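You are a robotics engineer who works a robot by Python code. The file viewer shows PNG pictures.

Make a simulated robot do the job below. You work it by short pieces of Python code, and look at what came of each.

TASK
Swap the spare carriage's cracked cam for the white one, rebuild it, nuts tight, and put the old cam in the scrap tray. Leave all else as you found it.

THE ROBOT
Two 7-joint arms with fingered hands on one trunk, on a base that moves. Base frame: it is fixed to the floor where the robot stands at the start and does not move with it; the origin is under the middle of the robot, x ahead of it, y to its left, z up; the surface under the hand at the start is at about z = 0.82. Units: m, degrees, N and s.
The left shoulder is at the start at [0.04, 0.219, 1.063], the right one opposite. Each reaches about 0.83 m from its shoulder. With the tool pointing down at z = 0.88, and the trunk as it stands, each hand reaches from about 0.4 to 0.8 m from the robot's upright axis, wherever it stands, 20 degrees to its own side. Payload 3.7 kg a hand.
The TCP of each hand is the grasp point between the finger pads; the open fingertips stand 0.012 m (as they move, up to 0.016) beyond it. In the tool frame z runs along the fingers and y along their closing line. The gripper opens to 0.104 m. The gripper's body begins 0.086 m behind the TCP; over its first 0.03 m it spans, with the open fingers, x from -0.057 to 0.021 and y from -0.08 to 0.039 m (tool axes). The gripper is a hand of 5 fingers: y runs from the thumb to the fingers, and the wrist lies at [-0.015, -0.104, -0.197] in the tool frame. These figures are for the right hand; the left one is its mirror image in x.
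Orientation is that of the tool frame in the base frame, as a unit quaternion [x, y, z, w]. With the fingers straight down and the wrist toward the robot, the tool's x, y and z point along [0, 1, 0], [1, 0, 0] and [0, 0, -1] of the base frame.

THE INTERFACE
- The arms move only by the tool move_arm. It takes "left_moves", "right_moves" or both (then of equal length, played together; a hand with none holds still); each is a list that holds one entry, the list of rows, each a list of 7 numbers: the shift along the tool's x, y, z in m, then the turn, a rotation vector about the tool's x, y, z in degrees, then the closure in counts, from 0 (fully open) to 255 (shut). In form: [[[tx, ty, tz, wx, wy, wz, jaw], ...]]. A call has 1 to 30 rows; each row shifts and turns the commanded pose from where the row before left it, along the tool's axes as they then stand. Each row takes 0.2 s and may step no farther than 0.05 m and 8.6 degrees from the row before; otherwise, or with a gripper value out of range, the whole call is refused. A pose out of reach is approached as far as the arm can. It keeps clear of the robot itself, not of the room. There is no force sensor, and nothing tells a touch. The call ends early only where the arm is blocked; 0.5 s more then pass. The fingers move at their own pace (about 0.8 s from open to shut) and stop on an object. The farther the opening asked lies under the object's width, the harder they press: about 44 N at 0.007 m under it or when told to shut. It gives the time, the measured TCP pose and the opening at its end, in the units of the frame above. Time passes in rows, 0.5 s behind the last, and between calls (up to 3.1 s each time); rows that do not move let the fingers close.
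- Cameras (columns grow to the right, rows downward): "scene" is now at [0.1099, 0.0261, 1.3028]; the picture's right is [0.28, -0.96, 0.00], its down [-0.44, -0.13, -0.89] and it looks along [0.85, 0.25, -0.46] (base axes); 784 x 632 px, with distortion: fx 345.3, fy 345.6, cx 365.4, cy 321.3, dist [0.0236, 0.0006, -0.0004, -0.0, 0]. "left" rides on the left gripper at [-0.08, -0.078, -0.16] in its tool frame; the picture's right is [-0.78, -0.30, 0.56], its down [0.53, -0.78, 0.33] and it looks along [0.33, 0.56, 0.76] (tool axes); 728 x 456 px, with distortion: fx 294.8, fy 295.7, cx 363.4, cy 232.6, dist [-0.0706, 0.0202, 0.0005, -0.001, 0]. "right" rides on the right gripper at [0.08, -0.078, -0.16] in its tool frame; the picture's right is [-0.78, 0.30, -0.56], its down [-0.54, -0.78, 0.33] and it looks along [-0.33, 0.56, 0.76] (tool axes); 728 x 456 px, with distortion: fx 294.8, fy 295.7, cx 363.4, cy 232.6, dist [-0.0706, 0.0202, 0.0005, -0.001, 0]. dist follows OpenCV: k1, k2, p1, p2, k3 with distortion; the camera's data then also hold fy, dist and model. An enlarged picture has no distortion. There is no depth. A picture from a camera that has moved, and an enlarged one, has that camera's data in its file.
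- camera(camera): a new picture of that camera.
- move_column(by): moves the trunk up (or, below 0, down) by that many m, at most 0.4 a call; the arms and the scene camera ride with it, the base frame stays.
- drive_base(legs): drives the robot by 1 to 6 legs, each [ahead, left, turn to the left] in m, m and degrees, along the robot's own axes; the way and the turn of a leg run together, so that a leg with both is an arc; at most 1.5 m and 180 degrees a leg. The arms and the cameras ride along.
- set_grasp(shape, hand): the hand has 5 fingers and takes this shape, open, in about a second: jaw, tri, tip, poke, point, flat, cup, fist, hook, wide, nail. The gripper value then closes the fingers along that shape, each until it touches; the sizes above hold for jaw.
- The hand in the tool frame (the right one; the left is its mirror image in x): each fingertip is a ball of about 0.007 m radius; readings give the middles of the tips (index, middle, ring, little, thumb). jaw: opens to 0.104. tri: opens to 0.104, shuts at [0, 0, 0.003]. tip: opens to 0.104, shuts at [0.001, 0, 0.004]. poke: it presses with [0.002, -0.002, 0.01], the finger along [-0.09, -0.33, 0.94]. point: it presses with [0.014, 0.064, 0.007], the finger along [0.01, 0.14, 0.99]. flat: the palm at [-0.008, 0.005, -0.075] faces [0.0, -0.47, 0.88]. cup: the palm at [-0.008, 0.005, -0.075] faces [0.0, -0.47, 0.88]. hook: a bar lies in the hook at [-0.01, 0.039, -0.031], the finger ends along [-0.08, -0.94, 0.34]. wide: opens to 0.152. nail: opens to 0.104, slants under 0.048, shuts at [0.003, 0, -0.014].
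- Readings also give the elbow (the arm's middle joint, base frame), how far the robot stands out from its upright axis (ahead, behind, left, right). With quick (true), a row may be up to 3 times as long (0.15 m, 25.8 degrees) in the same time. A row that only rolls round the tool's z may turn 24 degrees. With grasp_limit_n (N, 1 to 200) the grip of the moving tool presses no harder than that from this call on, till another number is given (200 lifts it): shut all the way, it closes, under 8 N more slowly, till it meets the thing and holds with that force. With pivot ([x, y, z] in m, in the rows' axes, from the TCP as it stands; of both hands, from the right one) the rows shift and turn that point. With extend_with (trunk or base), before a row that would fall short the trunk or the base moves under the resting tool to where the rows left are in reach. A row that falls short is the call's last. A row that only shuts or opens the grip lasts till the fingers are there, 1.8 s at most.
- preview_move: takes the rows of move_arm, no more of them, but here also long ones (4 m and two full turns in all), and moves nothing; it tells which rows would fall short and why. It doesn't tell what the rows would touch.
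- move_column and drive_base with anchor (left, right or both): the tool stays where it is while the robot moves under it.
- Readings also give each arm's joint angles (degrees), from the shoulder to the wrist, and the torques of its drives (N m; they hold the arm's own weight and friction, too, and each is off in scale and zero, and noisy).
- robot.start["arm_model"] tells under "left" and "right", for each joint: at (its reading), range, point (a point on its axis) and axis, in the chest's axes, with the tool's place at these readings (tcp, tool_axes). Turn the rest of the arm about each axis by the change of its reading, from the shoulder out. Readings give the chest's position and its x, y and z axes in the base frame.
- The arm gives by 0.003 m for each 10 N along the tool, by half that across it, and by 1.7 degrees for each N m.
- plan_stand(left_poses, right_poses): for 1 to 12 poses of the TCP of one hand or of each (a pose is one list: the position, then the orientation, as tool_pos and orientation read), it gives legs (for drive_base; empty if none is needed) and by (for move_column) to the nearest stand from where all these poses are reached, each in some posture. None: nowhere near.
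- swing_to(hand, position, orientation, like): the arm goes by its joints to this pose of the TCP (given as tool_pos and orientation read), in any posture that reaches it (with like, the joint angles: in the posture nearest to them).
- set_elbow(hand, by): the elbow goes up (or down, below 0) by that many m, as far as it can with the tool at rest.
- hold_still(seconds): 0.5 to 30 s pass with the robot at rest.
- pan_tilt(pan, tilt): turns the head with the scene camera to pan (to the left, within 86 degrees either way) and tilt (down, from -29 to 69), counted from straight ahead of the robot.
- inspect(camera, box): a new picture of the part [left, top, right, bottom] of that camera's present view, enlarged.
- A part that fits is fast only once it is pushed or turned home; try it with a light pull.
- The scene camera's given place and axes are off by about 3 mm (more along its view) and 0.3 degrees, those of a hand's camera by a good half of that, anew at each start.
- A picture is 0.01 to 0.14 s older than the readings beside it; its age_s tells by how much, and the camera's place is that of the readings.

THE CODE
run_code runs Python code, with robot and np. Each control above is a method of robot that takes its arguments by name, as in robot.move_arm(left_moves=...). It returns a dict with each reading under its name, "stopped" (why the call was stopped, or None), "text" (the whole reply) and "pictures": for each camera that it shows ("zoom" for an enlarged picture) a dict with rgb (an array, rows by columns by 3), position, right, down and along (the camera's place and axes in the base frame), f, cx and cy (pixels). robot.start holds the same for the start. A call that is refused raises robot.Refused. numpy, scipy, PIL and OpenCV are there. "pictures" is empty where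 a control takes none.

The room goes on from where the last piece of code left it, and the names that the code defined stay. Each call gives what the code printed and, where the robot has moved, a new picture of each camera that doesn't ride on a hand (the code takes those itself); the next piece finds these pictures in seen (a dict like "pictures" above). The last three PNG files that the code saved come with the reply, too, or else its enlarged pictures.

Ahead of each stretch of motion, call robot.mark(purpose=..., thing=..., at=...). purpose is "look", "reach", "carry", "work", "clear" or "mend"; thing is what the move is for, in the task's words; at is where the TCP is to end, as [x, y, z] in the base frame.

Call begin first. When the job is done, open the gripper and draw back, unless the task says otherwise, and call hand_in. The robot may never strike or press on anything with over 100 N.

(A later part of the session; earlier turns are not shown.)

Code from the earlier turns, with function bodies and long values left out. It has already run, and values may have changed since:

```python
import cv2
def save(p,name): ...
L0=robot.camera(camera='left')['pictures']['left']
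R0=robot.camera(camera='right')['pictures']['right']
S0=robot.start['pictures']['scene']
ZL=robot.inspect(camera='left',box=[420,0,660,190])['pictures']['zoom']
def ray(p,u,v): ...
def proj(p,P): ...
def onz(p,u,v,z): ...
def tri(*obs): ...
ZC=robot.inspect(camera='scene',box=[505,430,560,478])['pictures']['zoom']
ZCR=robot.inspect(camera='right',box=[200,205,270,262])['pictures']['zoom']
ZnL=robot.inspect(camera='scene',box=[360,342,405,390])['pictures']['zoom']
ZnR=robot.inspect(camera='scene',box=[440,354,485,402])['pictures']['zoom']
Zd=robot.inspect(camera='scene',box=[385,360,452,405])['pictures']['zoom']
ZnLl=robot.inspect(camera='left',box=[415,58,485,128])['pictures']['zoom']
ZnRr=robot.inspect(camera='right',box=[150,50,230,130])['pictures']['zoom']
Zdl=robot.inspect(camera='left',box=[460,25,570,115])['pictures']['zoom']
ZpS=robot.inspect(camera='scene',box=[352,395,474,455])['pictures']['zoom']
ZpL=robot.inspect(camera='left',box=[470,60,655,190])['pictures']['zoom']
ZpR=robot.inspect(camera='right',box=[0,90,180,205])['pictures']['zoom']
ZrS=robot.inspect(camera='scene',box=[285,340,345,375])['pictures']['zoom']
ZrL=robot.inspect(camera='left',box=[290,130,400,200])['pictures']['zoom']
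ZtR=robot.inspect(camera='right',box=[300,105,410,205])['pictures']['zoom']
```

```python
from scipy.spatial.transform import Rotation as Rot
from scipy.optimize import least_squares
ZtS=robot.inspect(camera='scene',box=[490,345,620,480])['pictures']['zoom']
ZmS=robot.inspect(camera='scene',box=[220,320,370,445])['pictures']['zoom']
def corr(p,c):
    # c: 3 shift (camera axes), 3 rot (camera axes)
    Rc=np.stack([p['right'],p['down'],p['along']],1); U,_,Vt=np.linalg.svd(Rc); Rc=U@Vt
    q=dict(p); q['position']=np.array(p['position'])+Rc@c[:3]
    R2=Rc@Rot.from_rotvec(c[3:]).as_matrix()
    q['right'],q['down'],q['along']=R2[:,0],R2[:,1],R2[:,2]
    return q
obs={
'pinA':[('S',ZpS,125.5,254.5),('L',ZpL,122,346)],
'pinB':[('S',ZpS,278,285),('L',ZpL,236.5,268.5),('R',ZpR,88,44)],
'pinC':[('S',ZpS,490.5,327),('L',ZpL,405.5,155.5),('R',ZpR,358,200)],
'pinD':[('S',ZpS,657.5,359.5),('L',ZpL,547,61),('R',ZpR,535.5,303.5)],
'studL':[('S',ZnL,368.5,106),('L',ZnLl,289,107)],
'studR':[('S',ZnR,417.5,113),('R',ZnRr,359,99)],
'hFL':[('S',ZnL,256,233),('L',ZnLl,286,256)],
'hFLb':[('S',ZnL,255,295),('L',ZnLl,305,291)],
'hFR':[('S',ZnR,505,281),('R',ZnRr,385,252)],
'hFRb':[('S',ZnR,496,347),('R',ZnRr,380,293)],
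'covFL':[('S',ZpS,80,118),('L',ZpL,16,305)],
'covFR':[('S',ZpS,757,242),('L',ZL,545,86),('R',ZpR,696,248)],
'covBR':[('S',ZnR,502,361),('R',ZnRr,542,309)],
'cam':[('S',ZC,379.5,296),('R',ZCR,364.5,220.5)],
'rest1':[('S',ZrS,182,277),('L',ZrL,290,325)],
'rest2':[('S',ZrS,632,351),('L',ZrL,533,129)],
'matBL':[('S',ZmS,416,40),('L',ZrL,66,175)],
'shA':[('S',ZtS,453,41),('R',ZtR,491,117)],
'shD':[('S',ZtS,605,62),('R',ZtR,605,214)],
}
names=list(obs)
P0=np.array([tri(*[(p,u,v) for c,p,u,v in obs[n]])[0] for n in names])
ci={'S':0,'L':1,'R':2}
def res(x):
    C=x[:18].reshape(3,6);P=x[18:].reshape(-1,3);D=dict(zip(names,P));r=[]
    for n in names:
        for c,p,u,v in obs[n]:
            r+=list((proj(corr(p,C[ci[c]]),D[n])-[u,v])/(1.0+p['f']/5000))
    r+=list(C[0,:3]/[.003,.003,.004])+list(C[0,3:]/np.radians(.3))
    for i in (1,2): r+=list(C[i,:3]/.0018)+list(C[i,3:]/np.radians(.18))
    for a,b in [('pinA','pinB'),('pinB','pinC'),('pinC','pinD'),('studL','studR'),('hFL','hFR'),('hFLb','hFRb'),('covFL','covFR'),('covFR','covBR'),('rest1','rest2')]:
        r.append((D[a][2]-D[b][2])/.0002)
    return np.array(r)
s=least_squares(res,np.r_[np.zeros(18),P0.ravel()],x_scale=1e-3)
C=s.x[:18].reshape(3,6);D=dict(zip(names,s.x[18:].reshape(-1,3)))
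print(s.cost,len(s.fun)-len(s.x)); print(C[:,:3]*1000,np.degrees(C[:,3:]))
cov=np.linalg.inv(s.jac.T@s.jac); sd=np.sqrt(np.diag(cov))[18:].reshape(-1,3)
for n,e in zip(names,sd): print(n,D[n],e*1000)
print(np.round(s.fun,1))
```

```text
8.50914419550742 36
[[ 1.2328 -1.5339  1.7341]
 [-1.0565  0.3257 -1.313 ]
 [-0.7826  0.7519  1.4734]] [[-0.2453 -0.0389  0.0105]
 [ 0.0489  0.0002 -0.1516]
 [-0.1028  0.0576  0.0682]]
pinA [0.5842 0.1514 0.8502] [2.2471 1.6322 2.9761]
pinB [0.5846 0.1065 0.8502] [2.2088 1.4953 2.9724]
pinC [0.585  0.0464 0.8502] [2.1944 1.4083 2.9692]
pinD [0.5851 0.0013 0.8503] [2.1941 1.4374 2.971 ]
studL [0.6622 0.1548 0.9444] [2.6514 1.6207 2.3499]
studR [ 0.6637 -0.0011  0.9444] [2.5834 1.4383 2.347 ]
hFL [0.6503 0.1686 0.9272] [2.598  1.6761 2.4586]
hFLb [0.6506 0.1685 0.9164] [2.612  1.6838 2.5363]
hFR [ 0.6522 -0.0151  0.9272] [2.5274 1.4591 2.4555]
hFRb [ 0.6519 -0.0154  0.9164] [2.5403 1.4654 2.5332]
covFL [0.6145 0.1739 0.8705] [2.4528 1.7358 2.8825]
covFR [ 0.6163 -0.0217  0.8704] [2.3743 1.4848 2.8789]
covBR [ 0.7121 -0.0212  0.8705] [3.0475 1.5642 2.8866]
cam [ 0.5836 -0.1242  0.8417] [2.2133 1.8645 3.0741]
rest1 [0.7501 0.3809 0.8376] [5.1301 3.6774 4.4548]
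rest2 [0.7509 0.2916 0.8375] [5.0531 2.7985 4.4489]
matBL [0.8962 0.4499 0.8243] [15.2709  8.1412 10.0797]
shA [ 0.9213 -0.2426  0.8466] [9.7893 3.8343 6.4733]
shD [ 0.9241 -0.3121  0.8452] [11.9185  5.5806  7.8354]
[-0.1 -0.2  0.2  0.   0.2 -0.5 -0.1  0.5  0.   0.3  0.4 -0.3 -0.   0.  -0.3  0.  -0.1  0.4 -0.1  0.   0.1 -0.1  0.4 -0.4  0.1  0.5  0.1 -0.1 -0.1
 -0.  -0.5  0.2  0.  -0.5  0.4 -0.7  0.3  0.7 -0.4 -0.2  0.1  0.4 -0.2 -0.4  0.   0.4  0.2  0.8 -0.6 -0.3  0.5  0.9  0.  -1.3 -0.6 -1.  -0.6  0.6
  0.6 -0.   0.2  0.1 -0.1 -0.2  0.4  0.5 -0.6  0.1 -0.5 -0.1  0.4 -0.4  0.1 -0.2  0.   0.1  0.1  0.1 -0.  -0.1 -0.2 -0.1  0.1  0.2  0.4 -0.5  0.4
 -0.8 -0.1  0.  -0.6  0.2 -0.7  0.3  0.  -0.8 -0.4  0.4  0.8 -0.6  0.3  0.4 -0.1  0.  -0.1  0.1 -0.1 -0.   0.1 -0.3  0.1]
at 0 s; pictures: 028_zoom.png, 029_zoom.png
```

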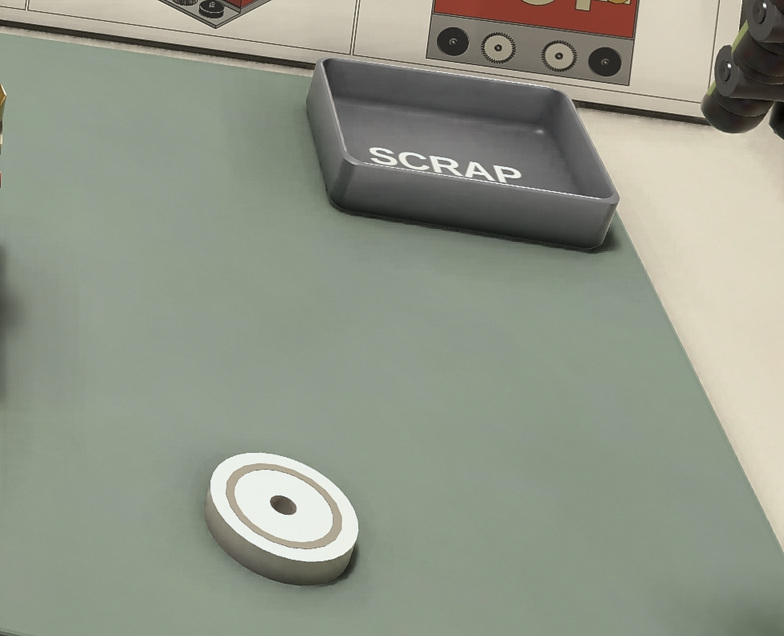

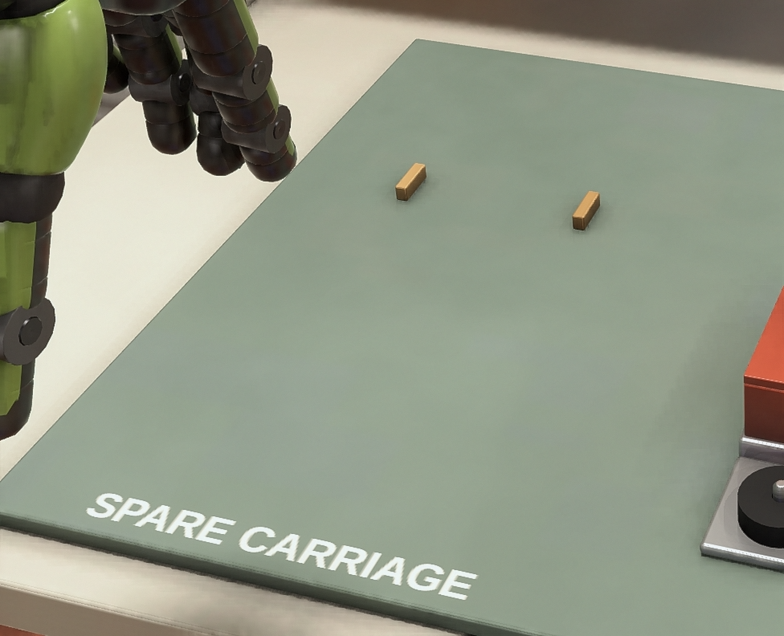

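```python
cS=lambda p:corr(p,C[0]); cL=lambda p:corr(p,C[1]); cR=lambda p:corr(p,C[2])
def zat(p,u,v,xy):
    o,d=ray(p,u,v); t=((np.array(xy)-o[:2])@d[:2])/(d[:2]@d[:2]); return o+d*t
def circ(p,uv,z):
    P=np.array([onz(p,u,v,z)[:2] for u,v in uv]); A=np.c_[2*P,np.ones(len(P))]; s=np.linalg.lstsq(A,(P**2).sum(1),rcond=None)[0]
    return s[:2],2*np.sqrt(s[2]+s[0]**2+s[1]**2)
# right nut top
nt=[(316,122),(335,90),(371,77),(420,78),(468,91),(502,116),(517,147),(503,172),(467,186),(415,184),(364,170),(328,146)]
for z in (0.939,0.940,0.941,0.942): print(z,circ(cS(ZnR),nt,z),circ(cR(ZnRr),[(269,80),(283,55),(317,48),(359,54),(402,78),(433,110),(443,142),(430,165),(397,175),(355,169),(311,146),(279,113)],z))
P=onz(cS(ZnR),415,184,0.9405); print('nut bottom',zat(cS(ZnR),411,246,P[:2]))
print('stud dia',np.linalg.norm(onz(cS(ZnR),388,128,.941)-onz(cS(ZnR),446,135,.941)),'tip',np.linalg.norm(onz(cS(ZnR),397,111,.944)-onz(cS(ZnR),438,116,.944)),'hole',np.linalg.norm(onz(cS(ZnR),379,126,.9405)-onz(cS(ZnR),451,135,.9405)))
print('spacer',circ(cS(ZnR),[(286,535),(310,562),(362,578),(400,573),(424,553)],0.8705))
print('handle back',onz(cR(ZnRr),460,191,.9272),onz(cL(ZnLl),233,192,.9272))
cen=(D['studL']+D['studR'])/2;print(cen)
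print('cap top',zat(cS(Zd),405,243,cen[:2]))
for z in (.880,.881,.882):print('dial',z,circ(cS(Zd),[(243,310),(262,362),(320,400),(410,415),(500,398),(550,352),(557,325),(530,270),(280,250)],z))
print('cap',circ(cS(Zd),[(346,240),(370,270),(410,279),(450,268),(466,245),(440,215),(400,207),(365,217)],.897))
print('cam',circ(cS(ZC),[(175,228),(205,175),(300,149),(400,166),(500,218),(570,295),(590,360),(560,425),(480,455),(350,433),(250,380),(190,300)],.8417), circ(cS(ZC),[(342,287),(362,268),(400,278),(417,305),(400,324),(360,314)],.8417))
P=onz(cS(ZC),440,454,.8417);print('cam bottom',zat(cS(ZC),430,521,P[:2]))
P=onz(cS(ZrS),612,384,.8375);print('rest',P,zat(cS(ZrS),613,417,P[:2]),onz(cS(ZrS),652,320,.8375),onz(cS(ZrS),598,382,.8375),onz(cS(ZrS),626,386,.8375))
print('cover bottom',zat(cS(ZpS),79,196,D['covFL'][:2]))
for uv in [(51+164,420),(671,528),(300,328)]: print('mat',onz(cS(S0),*uv,.8295))
for uv in [(320,59),(565,90),(619,199),(346,160)]: print('tray',onz(cS(ZtS),*uv,.855))
for uv in [(333,208),(603,250)]: print('trayb',onz(cS(ZtS),*uv,.8295))
print('lever',onz(cS(Zd),53,345,.8815),onz(cS(Zd),135,352,.8815),onz(cS(Zd),113,175,.8815),onz(cS(Zd),630,442,.8815),onz(cS(Zd),719,452,.8815))
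```

```text
0.939 (array([ 0.6675, -0.0015]), np.float64(0.02690280253852604)) (array([0.6661, 0.0001]), np.float64(0.02718986559838596))
0.94 (array([ 0.666 , -0.0014]), np.float64(0.02682896682628162)) (array([ 0.6652, -0.0004]), np.float64(0.027084147770319863))
0.941 (array([ 0.6645, -0.0013]), np.float64(0.026755131114034447)) (array([ 0.6643, -0.0009]), np.float64(0.026978429942307754))
0.942 (array([ 0.663 , -0.0012]), np.float64(0.026681295401804646)) (array([ 0.6634, -0.0014]), np.float64(0.02687271211418823))
nut bottom [ 0.6521 -0.0024  0.9304]
stud dia 0.007735455585305367 tip 0.0054552243957312835 hole 0.00961803503112956
spacer (array([ 0.6648, -0.0016]), np.float64(0.02001340288360447))
handle back [ 0.6758 -0.015   0.9272] [0.6748 0.1686 0.9272]
[0.6629 0.0769 0.9444]
cap top [0.6629 0.0768 0.8982]
dial 0.88 (array([0.6671, 0.0773]), np.float64(0.05269595053850444))
dial 0.881 (array([0.6657, 0.0771]), np.float64(0.05257147984518798))
dial 0.882 (array([0.6644, 0.077 ]), np.float64(0.052447009151865995))
cap (array([0.6647, 0.0768]), np.float64(0.019608782775643843))
cam (array([ 0.5835, -0.124 ]), np.float64(0.04827039264047678)) (array([ 0.5837, -0.1242]), np.float64(0.008957729909700967))
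cam bottom [ 0.5595 -0.1293  0.8308]
rest [0.7401 0.2911 0.8375] [0.74   0.2913 0.8303] [0.7615 0.2916 0.8375] [0.7399 0.2938 0.8375] [0.7402 0.2885 0.8375]
cover bottom [0.6144 0.1743 0.8407]
mat [0.5104 0.4399 0.8295]
mat [ 0.5129 -0.2911  0.8295]
mat [0.8866 0.4448 0.8295]
tray [ 0.8706 -0.1716  0.855 ]
tray [ 0.8744 -0.2797  0.855 ]
tray [ 0.7891 -0.2798  0.855 ]
tray [ 0.7862 -0.171   0.855 ]
trayb [ 0.7842 -0.1709  0.8295]
trayb [ 0.7859 -0.2799  0.8295]
lever [0.6414 0.1309 0.8815] [0.6433 0.1175 0.8815] [0.691  0.1313 0.8815] [0.643  0.0365 0.8815] [0.6444 0.0226 0.8815]
at 0 s; pictures: none, as the robot has not moved
```

```python
AM=robot.start['arm_model']
def fk(h,q,full=False):
    m=AM[h]; R=np.eye(3); t=np.zeros(3); ax=[];pt=[]
    for i in range(7):
        a=np.array(m['axis'][i]);a=a/np.linalg.norm(a);p=np.array(m['point'][i])
        ax.append(R@a);pt.append(R@p+t)
        Ri=Rot.from_rotvec(a*np.radians(q[i]-m['at'][i])).as_matrix()
        t=R@(p-Ri@p)+t; R=R@Ri
    T=np.array(m['tool_axes']).T;U,_,Vt=np.linalg.svd(T);T=U@Vt
    P=R@np.array(m['tcp'])+t
    return (P,R@T,np.array(ax),np.array(pt)) if full else (P,R@T)
R_DOWN=np.array([[0,1,0],[1,0,0],[0,0,-1.]])
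def Ry(yaw,pitch=0): return Rot.from_euler('z',yaw,degrees=True).as_matrix()@Rot.from_euler('y',-pitch,degrees=True).as_matrix()@R_DOWN
def ik(h,P,R,q0,margin=4):
    rg=np.array(AM[h]['range']);lo,hi=rg[:,0]+margin,rg[:,1]-margin;q=np.clip(np.array(q0,float),lo,hi)
    for it in range(60):
        p,r,ax,pt=fk(h,q,True)
        e=np.r_[P-p,0.3*Rot.from_matrix(R@r.T).as_rotvec()]
        if np.linalg.norm(e)<2e-4: break
        J=np.r_[np.cross(ax,p-pt).T,0.3*ax.T]
        free=np.ones(7,bool)
        for k in range(3):
            Jf=J*free; dq=np.degrees(Jf.T@np.linalg.solve(Jf@Jf.T+1e-4*np.eye(6),e))
            bad=((q<=lo+1e-6)&(dq<0))|((q>=hi-1e-6)&(dq>0))
            if not bad.any(): break
            free&=~bad
        q=np.clip(q+dq*min(1,10/max(1e-9,abs(dq).max())),lo,hi)
    return q,np.linalg.norm(e),pt[3]
def yawrange(h,P,chest):
    Pc=np.array(P)-chest; out=[]
    q0,e,_=ik(h,Pc,Ry(0),AM[h]['at'])
    if e>1e-3: return None
    for sg in(-1,1):
        q=q0;y=0
        while abs(y)<200:
            q2,e,el=ik(h,Pc,Ry(y+sg*5),q)
            if e>1e-3 or el[2]+chest[2]<0.92: break
            q=q2;y+=sg*5
        out.append(y)
    return out
for bx in (0,0.08,0.14):
  for bz in (0,0.08,0.16):
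    ch=np.array([bx,0.06,1.062+bz])
    print(bx,bz,'L',yawrange('left',[.662,.155,.94],ch),'R',yawrange('right',[.664,0,.94],ch),'Lc',yawrange('left',[.663,.077,.85],ch),'Rc',yawrange('right',[.663,.077,.85],ch),'tray',yawrange('right',[.83,-.215,.85],ch))
for z in (.15,.25,.35): print(onz(L0,625,400,z),onz(L0,690,355,z),onz(R0,60,402,z))
print(onz(cS(S0),150,420,.825),onz(cS(S0),700,560,.825))
```

```text
0 0 L [-70, 65] R [-55, 25] Lc [-70, 50] Rc [-35, 30] tray None
0 0.08 L [-75, 65] R [-60, 30] Lc [-65, 45] Rc [-35, 30] tray None
0 0.16 L [-70, 65] R [-55, 30] Lc [-50, 35] Rc [-20, 25] tray None
0.08 0 L [-115, 100] R [-95, 40] Lc [-110, 85] Rc [-70, 45] tray None
0.08 0.08 L [-120, 110] R [-100, 40] Lc [-110, 80] Rc [-65, 45] tray None
0.08 0.16 L [-115, 105] R [-95, 40] Lc [-100, 70] Rc [-60, 45] tray None
0.14 0 L [-155, 125] R [-115, 45] Lc [-155, 115] Rc [-95, 55] tray [-75, 10]
0.14 0.08 L [-170, 135] R [-130, 50] Lc [-150, 115] Rc [-95, 55] tray [-70, 10]
0.14 0.16 L [-180, 130] R [-135, 50] Lc [-135, 100] Rc [-80, 55] tray [-55, 5]
[0.2277 0.1539 0.15  ] [ 0.2693 -0.0228  0.15  ] [ 0.274  -0.0018  0.15  ]
[0.2405 0.1592 0.25  ] [ 0.2781 -0.0004  0.25  ] [ 0.2894 -0.0137  0.25  ]
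[0.2533 0.1645 0.35  ] [0.2869 0.022  0.35  ] [ 0.3047 -0.0256  0.35  ]
[0.4808 0.5629 0.825 ] [ 0.4797 -0.3092  0.825 ]
at 0 s; pictures: none, as the robot has not moved
```

```python
for uv in [(700,442),(740,497),(783,557),(783,582)]: print('table edge',onz(cS(S0),*uv,.825))
for uv in [(265,357),(225,455),(283,370),(300,380)]: print('floor',onz(R0,*uv,0))
a=robot.inspect(camera='scene',box=[560,380,784,632])['pictures']['zoom']; save(a,'a.png')
b=robot.inspect(camera='right',box=[200,250,560,456])['pictures']['zoom']; save(b,'b.png')
im=S0['rgb'].copy()
for y,col in ((-.45,(255,0,0)),(-.5,(0,255,0))):
    for x in np.arange(.3,1.0,.1):
        for z in np.arange(0.8,1.5,.1):
            u,v=proj(S0,[x,y,z]); cv2.circle(im,(int(u),int(v)),2,col,-1)
print(proj(R0,[[x,-.45,1.05] for x in (.3,.4,.5,.6,.7,.8)]))
```

```text
table edge [ 0.7114 -0.4135  0.825 ]
table edge [ 0.6019 -0.4119  0.825 ]
table edge [ 0.5158 -0.4094  0.825 ]
table edge [ 0.4805 -0.3885  0.825 ]
floor [ 0.5683 -0.4553  0.    ]
floor [ 0.249  -0.4734  0.    ]
floor [ 0.5525 -0.542   0.    ]
floor [ 0.5442 -0.6233  0.    ]
Traceback (most recent call last):
  File "code14", line 9, in <module>
    u,v=proj(S0,[x,y,z]); cv2.circle(im,(int(u),int(v)),2,col,-1)
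                          ~~~~~~~~~~^^^^^^^^^^^^^^^^^^^^^^^^^^^^^
cv2.error: OpenCV(4.12.0) :-1: error: (-5:Bad argument) in function 'circle'
> Overload resolution failed:
>  - Can't parse 'center'. Sequence item with index 0 has a wrong type
>  - Can't parse 'center'. Sequence item with index 0 has a wrong type
at 0 s; pictures: a.png, b.png
```

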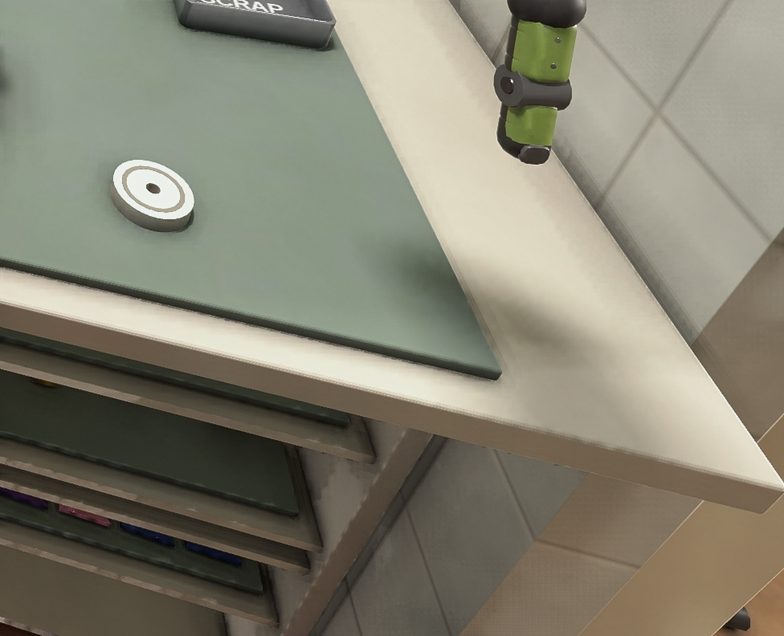

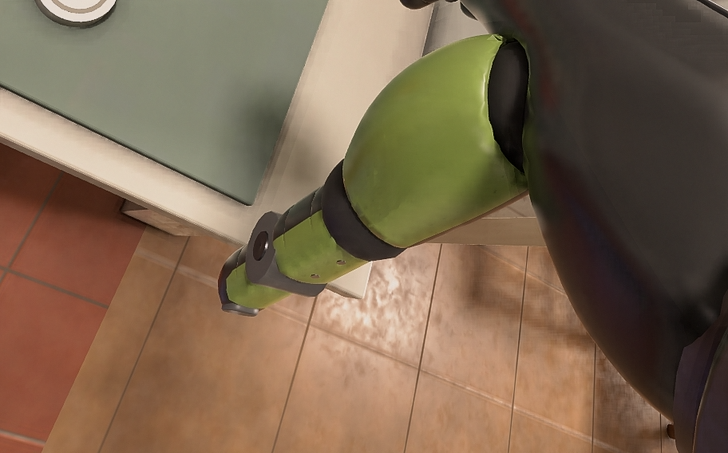

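```python
robot.mark(purpose='reach',thing='spare carriage',at=[0.578,0.359,1.024])
r=robot.drive_base(legs=[[0.14,0.07,0]]); print(r['text'])
robot.mark(purpose='look',thing='spare carriage',at=[0.578,0.359,1.024])
r=robot.pan_tilt(pan=0,tilt=43)
robot.mark(purpose='reach',thing='left nut',at=[0.662,0.155,0.94])
r=robot.set_grasp(shape='tri',hand='left'); print(r['text'])
```

```text
t: 2.0
left_tool_pos: [0.5799, 0.3599, 1.0233]
left_orientation: [0.708, 0.707, -0.001, 0.0]
left_finger_gap: 0.1038
left_shape: jaw
left_fingertips: [[-0.0062, 0.0585, 0.0034], [0.0111, 0.0593, 0.0039], [0.0286, 0.0605, 0.0006], [0.0432, 0.0568, -0.019], [0.0005, -0.059, 0.0019]]
left_joint angles: [71.9, 58.5, -31.6, 119.2, 70.7, -108.3, 43.7]
left_joint torques: [11.89, 2.68, 4.2, -0.88, -0.38, 0.54, -0.03]
left_elbow: [0.3559, 0.5509, 1.0261]
right_tool_pos: [0.6538, -0.1354, 1.0358]
right_orientation: [0.707, 0.708, -0.001, 0.001]
right_finger_gap: 0.104
right_shape: jaw
right_fingertips: [[0.0063, 0.0578, 0.0028], [-0.0107, 0.0583, 0.004], [-0.028, 0.0587, 0.0005], [-0.0428, 0.0577, -0.0199], [-0.0007, -0.0594, 0.0025]]
right_joint angles: [85.5, 41.8, -49.2, 104.6, -117.1, 106.0, -132.1]
right_joint torques: [10.32, 2.53, 8.77, 0.84, -0.49, -0.42, 0.04]
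right_elbow: [0.4303, -0.35, 1.0547]
trunk travel left (down, up): [-0.3, 0.171]
robot x, y, heading: [0.142, 0.0719, 0.0]
stands out: [0.588, 0.398, 0.564, 0.498]
chest position: [0.1433, 0.0714, 1.0619]
chest axes: [[1.0, -0.0013, -0.0017], [0.0013, 1.0, -0.0005], [0.0017, 0.0005, 1.0]]
head pan, tilt: [16.2, 27.4]
t: 4.1
left_tool_pos: [0.5798, 0.3599, 1.0234]
left_orientation: [0.708, 0.707, 0.0, 0.0]
left_finger_gap: 0.102
left_shape: tri
left_fingertips: [[-0.0095, 0.0581, 0.0034], [0.0086, 0.0589, 0.0042], [0.0254, -0.0073, -0.0502], [0.0372, -0.009, -0.0557], [0.0005, -0.059, 0.0019]]
left_joint angles: [71.9, 58.5, -31.7, 119.2, 70.6, -108.3, 43.7]
left_joint torques: [11.89, 2.2, 4.0, -1.17, -0.44, 0.6, -0.08]
left_elbow: [0.3559, 0.5509, 1.0261]
right_tool_pos: [0.6538, -0.1356, 1.0359]
right_orientation: [0.707, 0.707, 0.0, 0.0]
right_finger_gap: 0.104
right_shape: jaw
right_fingertips: [[0.0063, 0.0578, 0.0028], [-0.0107, 0.0583, 0.004], [-0.028, 0.0587, 0.0005], [-0.0428, 0.0577, -0.0199], [-0.0007, -0.0594, 0.0025]]
right_joint angles: [85.5, 41.8, -49.2, 104.6, -117.1, 106.0, -132.1]
right_joint torques: [9.85, 2.4, 8.85, 0.64, -0.61, -0.52, -0.04]
right_elbow: [0.429, -0.3513, 1.0565]
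trunk travel left (down, up): [-0.3, 0.171]
robot x, y, heading: [0.1419, 0.0719, 0.0]
stands out: [0.588, 0.398, 0.564, 0.498]
chest position: [0.1431, 0.0713, 1.0619]
chest axes: [[1.0, -0.0014, -0.0016], [0.0014, 1.0, -0.0004], [0.0016, 0.0004, 1.0]]
head pan, tilt: [0.0, 43.1]
at 4 s; pictures: scene
```

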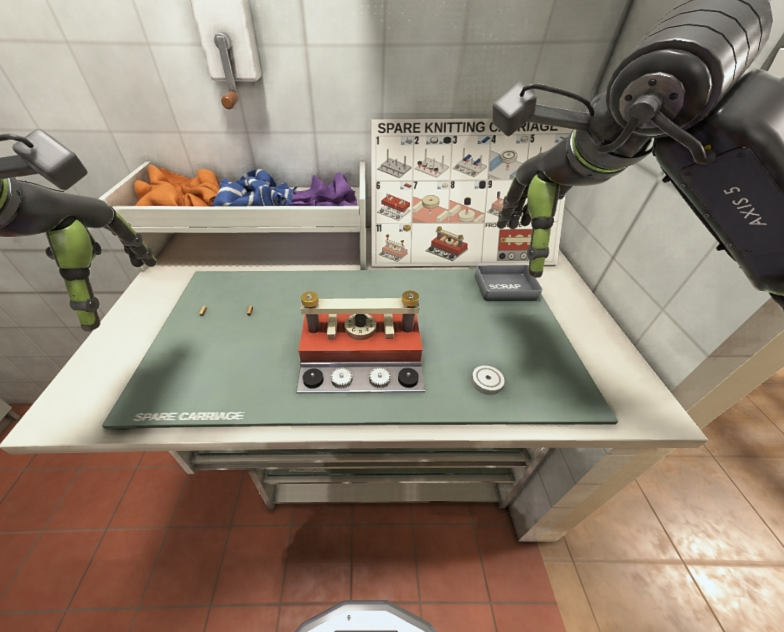

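```python
last=r
def insp(cam,box,name=None):
    p=robot.inspect(camera=cam,box=[int(round(b)) for b in box])['pictures']['zoom']
    if name: save(p,name)
    return p
SZ={'scene':(784,632),'left':(728,456),'right':(728,456)}
def cam(c,name=None):
    p=robot.camera(camera=c)['pictures'][c]
    if name: save(p,name)
    return p
def look(c,P,half,name=None):
    f=cam(c); u,v=proj(f,P); W,H=SZ[c]; hv=half*H/W
    b=[max(0,u-half),max(0,v-hv),min(W,u+half),min(H,v+hv)]
    return insp(c,b,name)
S1a=insp('scene',[292,285,430,398],'a.png')
L1=cam('left','b.png'); R1=cam('right','c.png')
print({k:v for k,v in S1a.items() if k!='rgb'}); print(L1['position'],R1['position'])
```

```text
{'position': array([0.2466, 0.0706, 1.2788]), 'right': array([-0.0022, -1.    ,  0.0004]), 'down': array([-0.684 ,  0.0012, -0.7295]), 'along': array([ 0.7295, -0.0019, -0.684 ]), 'f': 1948.0, 'cx': 416.7, 'cy': 204.4, 'age_s': 0.033}
[0.502  0.2783 1.1836] [ 0.5767 -0.0555  1.1985]
at 4 s; pictures: a.png, b.png, c.png
```

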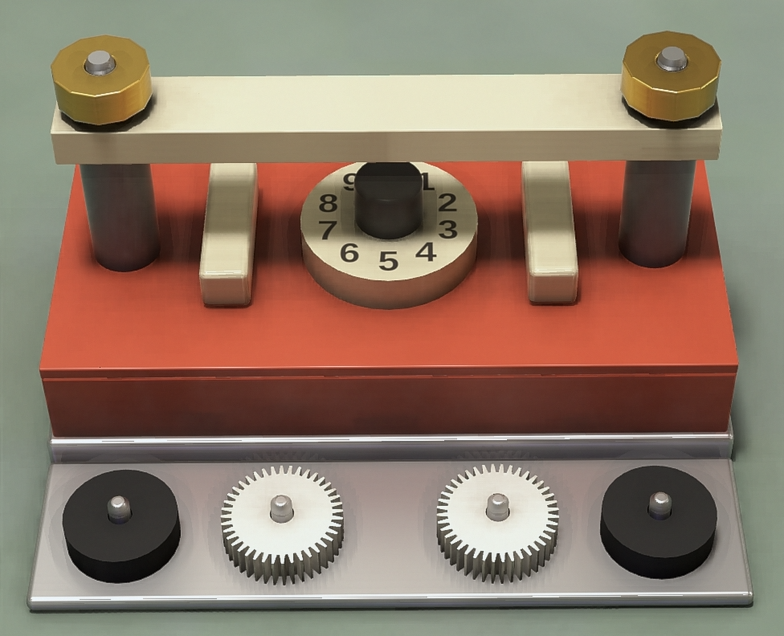

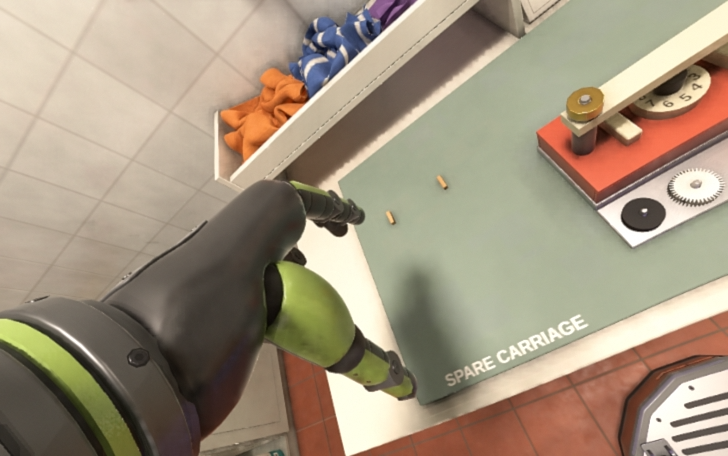

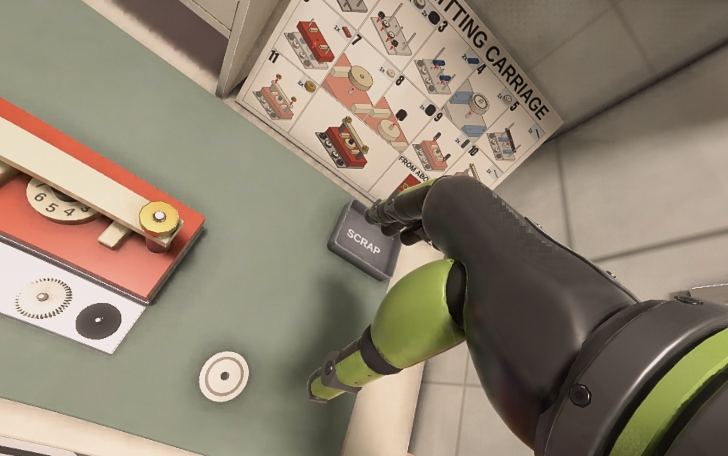

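```python
L1a=insp('left',[530,75,728,255],'a.png')
R1a=insp('right',[20,190,260,410],'b.png')
S1b=insp('scene',[465,360,512,398],'c.png')
```

```text
at 4 s; pictures: a.png, b.png, c.png
```

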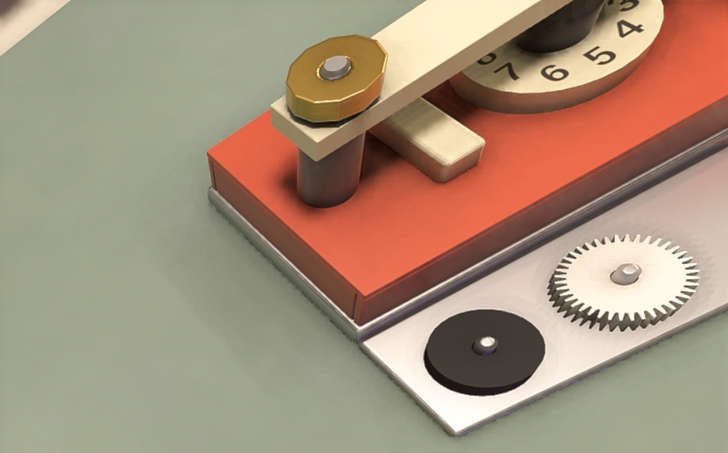

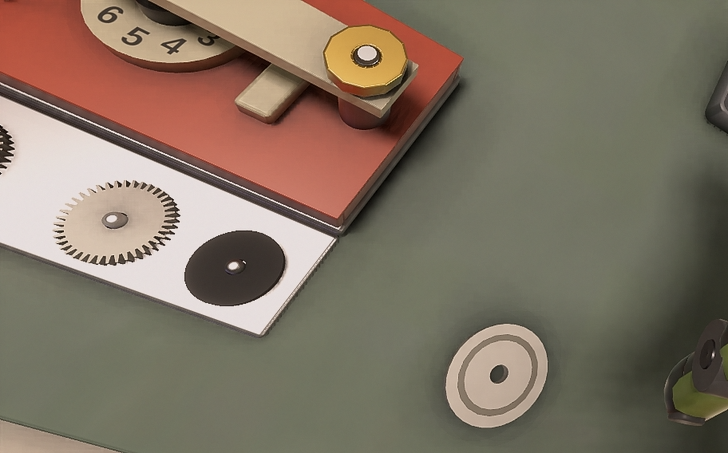

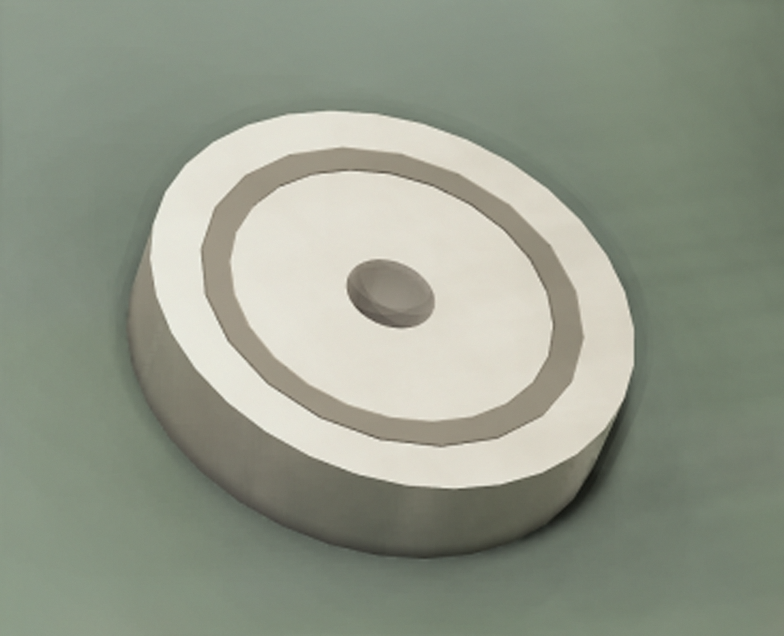

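```python
L1b=insp('left',[555,80,615,140],'a.png')
R1b=insp('right',[130,190,210,255],'b.png')
R1c=insp('right',[190,345,260,408],'c.png')
```

```text
at 4 s; pictures: a.png, b.png, c.png
```

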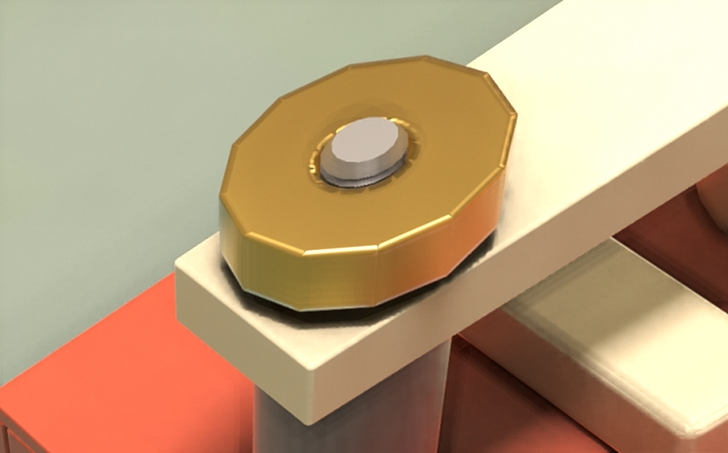

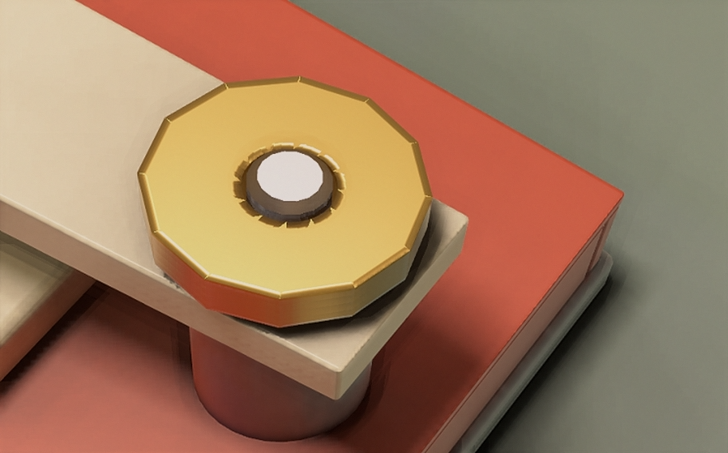

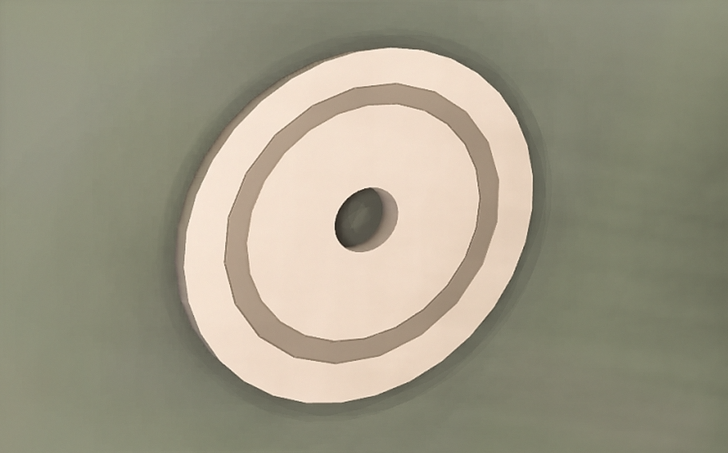

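```python
OB={n:[(c+'0',p,u,v) for c,p,u,v in o] for n,o in obs.items()}
def add(n,*o): OB.setdefault(n,[]).extend(o)
add('studL',('S1',S1a,98.5,57),('L1',L1b,364,140))
add('studR',('S1',S1a,673,53),('R1',R1b,290,176))
add('pinA',('S1',S1a,118,501.5),('L1',L1a,487,342))
add('pinB',('S1',S1a,281,500),('L1',L1a,630,270))
add('pinC',('S1',S1a,498,499),('R1',R1a,112,219))
add('pinD',('S1',S1a,660.5,498),('R1',R1a,233,266))
add('hFL',('S1',S1a,52,133),('L1',L1b,311,369))
add('hFLb',('S1',S1a,56,164),('L1',L1b,310,425))
add('hFR',('S1',S1a,721,128),('R1',R1b,339,373))
add('hFRb',('S1',S1a,719,159),('R1',R1b,336,400))
add('covFL',('S1',S1a,40,369),('L1',L1a,361,295))
add('covFR',('S1',S1a,739,365),('R1',R1a,337,220))
add('covBR',('R1',R1b,624,194))
add('cam',('S1',S1b,390.5,293.5),('R1',R1c,366.5,219.5))
EQZ=[('pinA','pinB'),('pinB','pinC'),('pinC','pinD'),('studL','studR'),('hFL','hFR'),('hFLb','hFRb'),('covFL','covFR'),('covFR','covBR'),('rest1','rest2')]
def bundle(verbose=True):
    global C,D,SH
    names=list(OB); shots=sorted({o[0] for n in names for o in OB[n]})
    P0=np.array([D[n] if n in D else tri(*[(p,u,v) for c,p,u,v in OB[n]])[0] for n in names]); ns=len(shots)
    def res(x):
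        C=x[:18].reshape(3,6);S=dict(zip(shots,x[18:18+6*ns].reshape(-1,6)));P=x[18+6*ns:].reshape(-1,3);Dd=dict(zip(names,P));r=[];cache={}
        for n in names:
            for c,p,u,v in OB[n]:
                k=id(p)
                if k not in cache: cache[k]=corr(p,C[ci[c[0]]]+S[c])
                r+=list((proj(cache[k],Dd[n])-[u,v])/(0.7+p['f']/5000))
        r+=list(C[0,:3]/[.003,.003,.004])+list(C[0,3:]/np.radians(.3))
        for i in (1,2): r+=list(C[i,:3]/.0018)+list(C[i,3:]/np.radians(.18))
        for c in shots: r+=list(S[c][:3]/.0005)+list(S[c][3:]/np.radians(.05))
        for a,b in EQZ: r.append((Dd[a][2]-Dd[b][2])/.0002)
        return np.array(r)
    s=least_squares(res,np.r_[C.ravel(),np.zeros(6*ns),P0.ravel()],x_scale=1e-3)
    C=s.x[:18].reshape(3,6);SH=dict(zip(shots,s.x[18:18+6*ns].reshape(-1,6)));D=dict(zip(names,s.x[18+6*ns:].reshape(-1,3)))
    sd=np.sqrt(np.diag(np.linalg.inv(s.jac.T@s.jac)))[18+6*ns:].reshape(-1,3)
    print('cost',2*s.cost,len(s.fun)-len(s.x),'max',abs(s.fun).max()); print(np.c_[C[:,:3]*1000,np.degrees(C[:,3:])])
    if verbose:
        for c in shots: print(c,np.round(SH[c][:3]*1000,2),np.round(np.degrees(SH[c][3:]),3))
        for n,e in zip(names,sd): print(n,D[n],np.round(e*1000,1))
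bundle()
```

```text
cost 57.92327524552128 90 max 3.010208968824498
[[ 1.683  -2.0736  1.4451 -0.2754 -0.09    0.1067]
 [-1.0584  0.4447 -1.6217 -0.0062 -0.0043 -0.1142]
 [-1.2612  0.9285  1.2631 -0.1142  0.0356  0.0673]]
L0 [-0.01 -0.   -0.19] [ 0.011 -0.004  0.011]
L1 [-0.07  0.04  0.07] [-0.012  0.004 -0.02 ]
R0 [-0.21  0.05  0.05] [-0.014  0.006  0.005]
R1 [0.11 0.02 0.05] [ 0.005 -0.003  0.   ]
S0 [0.08 0.08 0.04] [-0.019 -0.006 -0.002]
S1 [-0.04 -0.14 -0.02] [0.011 0.003 0.005]
pinA [0.5836 0.1516 0.8504] [1.4 1.3 1.6]
pinB [0.5838 0.1066 0.8504] [1.4 1.3 1.6]
pinC [0.5842 0.0466 0.8504] [1.4 1.3 1.6]
pinD [0.5843 0.0016 0.8504] [1.4 1.3 1.6]
studL [0.6614 0.155  0.9447] [1.5 1.3 1.4]
studR [ 0.6627 -0.001   0.9446] [1.4 1.3 1.4]
hFL [0.6496 0.1686 0.9276] [1.4 1.3 1.5]
hFLb [0.6494 0.1686 0.9169] [1.4 1.3 1.5]
hFR [ 0.6508 -0.015   0.9276] [1.4 1.3 1.5]
hFRb [ 0.6507 -0.0151  0.9168] [1.4 1.3 1.5]
covFL [0.6147 0.1744 0.8703] [1.4 1.3 1.6]
covFR [ 0.6152 -0.0214  0.8704] [1.4 1.3 1.6]
covBR [ 0.711  -0.0209  0.8705] [1.6 1.3 1.6]
cam [ 0.5829 -0.1238  0.8417] [1.4 1.3 1.6]
rest1 [0.7489 0.3807 0.8383] [3.3 2.2 2.9]
rest2 [0.7495 0.2916 0.8383] [3.2 1.8 2.9]
matBL [0.8938 0.4492 0.8257] [11.3  5.8  7.5]
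shA [ 0.9218 -0.2425  0.8451] [6.6 2.5 4.4]
shD [ 0.9258 -0.3126  0.8429] [8.3 3.7 5.5]
at 4 s; pictures: none, as the robot has not moved
```

```python
from scipy.spatial.transform import Slerp
def orth(M):
    U,_,Vt=np.linalg.svd(M); return U@Vt
CAMR={'left':orth(np.array([[-0.7762,-0.2965,0.5565],[0.5348,-0.777,0.332],[0.334,0.5553,0.7616]]).T),
      'right':orth(np.array([[-0.7762,0.2965,-0.5565],[-0.5348,-0.777,0.332],[-0.334,0.5553,0.7616]]).T)}
CAMP={'left':np.array([-0.080,-0.0778,-0.1602]),'right':np.array([0.080,-0.0778,-0.1602])}
LOG=[]
def campose(h,p=None):
    p=p or cam(h); Rc=orth(np.stack([p['right'],p['down'],p['along']],1)); R=Rc@CAMR[h].T
    return np.array(p['position'])-R@CAMP[h],R
def yawof(R): return np.degrees(np.arctan2(R[1,1],R[0,1]))
def tiltof(R): return np.degrees(R[:2,2])
CMD={h:list(campose(h))+[0] for h in('left','right')}
print(CMD)
def J(gap): return float(np.clip(255*(1-gap/0.104),0,255))
def ease(n,k=1.0):
    s=np.arange(1,n+1)/n; return (1-k)*s+k*(0.5-0.5*np.cos(np.pi*s))
class Path:
    def __init__(s,h):
        s.h=h; s.p=[(CMD[h][0].copy(),CMD[h][1].copy(),CMD[h][2])]
    @property
    def end(s): return s.p[-1]
    def _go(s,f,R1,j,step,astep,k,n=None,rs=(0,1)):
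        P0,R0,j0=s.end; R1=R0 if R1 is None else R1; j=j0 if j is None else j
        rv=Rot.from_matrix(R1@R0.T).as_rotvec()
        t=np.linspace(0,1,200); Q=np.array([f(x) for x in t]); L=np.r_[0,np.cumsum(np.linalg.norm(np.diff(Q,axis=0),axis=1))]
        pk=1+k*(np.pi/2-1)
        if n is None: n=max(1,int(np.ceil(pk*max(L[-1]/step,np.degrees(np.linalg.norm(rv))/astep/(rs[1]-rs[0]))-1e-6)))
        for u in ease(n,k):
            x=np.interp(u*L[-1],L,t) if L[-1]>1e-9 else u
            w=np.clip((u-rs[0])/(rs[1]-rs[0]),0,1)
            s.p.append((f(x),Rot.from_rotvec(rv*w).as_matrix()@R0,j0+(j-j0)*u))
        return s
    def line(s,P=None,R=None,j=None,step=.03,astep=8.3,k=.5,n=None):
        P0=s.end[0]; P=P0 if P is None else np.array(P,float)
        return s._go(lambda x:P0+(P-P0)*x,R,j,step,astep,k,n)
    def by(s,d,**kw): return s.line(s.end[0]+np.array(d,float),**kw)
    def arc(s,P,R=None,j=None,up0=.0,up1=.0,step=.04,astep=8.3,k=.4,n=None,rs=(0,1)):
        P0=s.end[0]; P=np.array(P,float); z=np.array([0,0,1.])
        A=P0+z*up0 if up0 else P0+(P-P0)/3; B=P+z*up1 if up1 else P0+(P-P0)*2/3
        return s._go(lambda x:(1-x)**3*P0+3*(1-x)**2*x*A+3*(1-x)*x*x*B+x**3*P,R,j,step,astep,k,n,rs)
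    def turn(s,deg,c=None,dz=0,astep=12,k=.5,j=None):
        P0,R0,j0=s.end; c=P0 if c is None else np.array([c[0],c[1],P0[2]]); j=j0 if j is None else j
        n=max(1,int(np.ceil(abs(deg)/astep*(1+k*(np.pi/2-1)))))
        for u in ease(n,k):
            Z=Rot.from_euler('z',deg*u,degrees=True).as_matrix()
            s.p.append((c+Z@(P0-c)+[0,0,dz*u],Z@R0,j))
        return s
    def grip(s,j,n=1):
        P0,R0,_=s.end
        for i in range(n): s.p.append((P0,R0,j))
        return s
    def wait(s,n=1): return s.grip(s.end[2],n)
    def rows(s):
        out=[]
        for (P0,R0,_),(P1,R1,j) in zip(s.p[:-1],s.p[1:]):
            out.append([float(x) for x in np.r_[R0.T@(P1-P0),np.degrees(Rot.from_matrix(R0.T@R1).as_rotvec())]]+[int(round(j))])
        return out
def status(h,r=None):
    r=r or last; P,R=campose(h); e=P-CMD[h][0]; er=np.degrees(Rot.from_matrix(R@CMD[h][1].T).as_rotvec())
    LOG.append((h,P,R,np.array(r[h+'_tool_pos']),np.array(r[h+'_orientation'])))
    print(h,'t',r['t'],'pos',P,'yaw %.1f'%yawof(R),'err mm',np.round(e*1000,1),'deg',np.round(er,2),'read-cam',np.round((r[h+'_tool_pos']-P)*1000,1),'gap',r[h+'_finger_gap'])
    ft=np.array(r[h+'_fingertips']); print('   tips',np.round(ft[[0,1,4]]*1000,1).tolist(),'q',r[h+'_joint angles'],'tq',r[h+'_joint torques'],'elbow',r[h+'_elbow'])
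    return P,R
def run(*paths,quiet=False,**kw):
    global last
    n=max(len(p.p) for p in paths)
    for p in paths: p.wait(n-len(p.p))
    RW={p.h:p.rows() for p in paths}; n-=1; m=int(np.ceil(n/30)); ch=int(np.ceil(n/m))
    for i in range(0,n,ch):
        last=robot.move_arm(**{h+'_moves':[rw[i:i+ch]] for h,rw in RW.items()},**kw)
        for p in paths: CMD[p.h]=list(p.p[min(i+ch,n)])
        if last['stopped']:
            print('STOPPED',last['stopped']); print(last['text']); raise RuntimeError('stopped')
    extra=[l for l in last['text'].split('\n') if not l.startswith(('t:','left_','right_','trunk travel','robot x','stands out','chest ','head pan'))]
    if extra: print(extra)
    if not quiet:
        for p in paths: status(p.h)
    return last
def sync(h):
    P,R=campose(h); CMD[h][0]=P; CMD[h][1]=R
def prev(p):
    rw=p.rows(); r=robot.preview_move(**{p.h+'_moves':[rw]}); print(r['text'])
sL=D['studL'].copy(); sR=D['studR'].copy()
p=Path('left').line([sL[0],sL[1],0.97],Ry(-120),n=4).by([0,0,-.03],n=1).turn(200,astep=20,k=0)
prev(p)
p=Path('right').line([sR[0],sR[1],0.97],Ry(-125),n=4).by([0,0,-.03],n=1).turn(190,astep=19,k=0)
prev(p)
```

```text
{'left': [array([0.5798, 0.3581, 1.0233]), array([[ 0.0012,  1.    , -0.0005],
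       [ 1.    , -0.0012, -0.0007],
       [-0.0007, -0.0005, -1.    ]]), 0], 'right': [array([ 0.6542, -0.1361,  1.0385]), array([[ 0.0019,  1.    , -0.001 ],
       [ 1.    , -0.0019, -0.0031],
       [-0.0031, -0.001 , -1.    ]]), 0]}
every row is in reach
left fingertips at the last pose, as now bent (base frame): [[0.68, 0.211, 0.939], [0.662, 0.215, 0.938], [0.635, 0.152, 0.992], [0.623, 0.153, 0.998], [0.65, 0.098, 0.94]]
right hand would fall short: row 15 (row 15: joint 7 at its end (1 is at the shoulder); short by 0.0 m and 13.0 degrees; another posture of the arm reaches the last pose; with extend_with the robot looks for a place from which the rows are in reach)
right fingertips at the last pose, as now bent (base frame): [[0.68, 0.055, 0.937], [0.696, 0.048, 0.936], [0.711, 0.041, 0.94], [0.724, 0.033, 0.959], [0.636, -0.054, 0.938]]
at 4 s; pictures: scene
```

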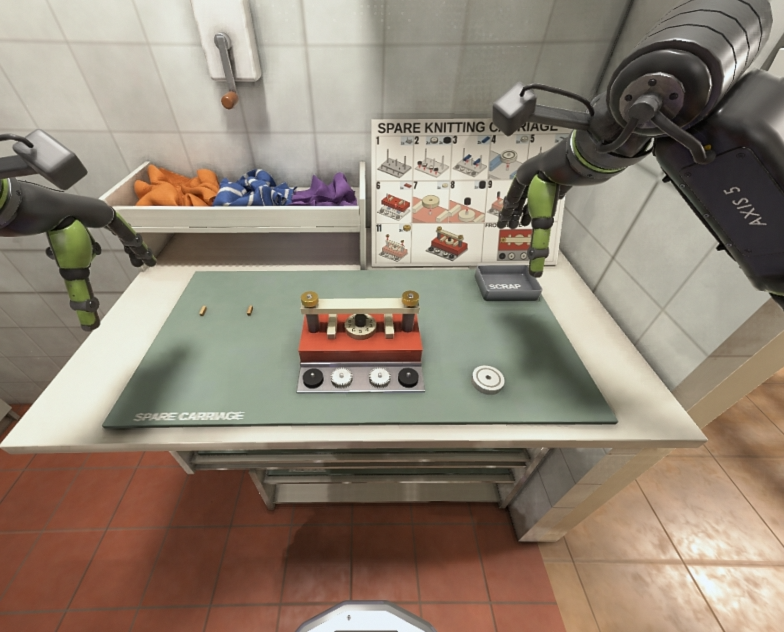

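```python
robot.mark(purpose='reach',thing='left nut',at=[float(sL[0]),float(sL[1]),0.94])
run(Path('left').arc([sL[0],sL[1],0.962],Ry(-120),J(.046),up1=.05,k=.3,rs=(0,.95)))
L2=cam('left','a.png')
L2a=look('left',[sL[0],sL[1],.945],85,'b.png')
S2a=look('scene',[sL[0],sL[1],.95],45,'c.png')
print(proj(cL(L2a),sL),proj(cS(S2a),sL))
```

```text
["left joints allow a turn about the tool's z of: [30.0, -250.0]"]
left t 8.9 pos [0.6599 0.1538 0.9629] yaw -119.9 err mm [-1.5 -1.2  0.9] deg [0.18 0.02 0.15] read-cam [ 1.   1.2 -0.4] gap 0.0467
   tips [[-8.0, 30.0, 4.2], [8.4, 29.5, 4.4], [0.0, -31.0, 3.5]] q [86.8, 19.1, -59.4, 58.2, 108.9, -105.6, -72.4] tq [19.26, 0.14, 4.32, 1.33, 0.79, 0.13, -0.02] elbow [0.4882, 0.3779, 1.0563]
[368.6349 219.2555] [384.712  340.2367]
at 9 s; pictures: scene, a.png, b.png, c.png
```

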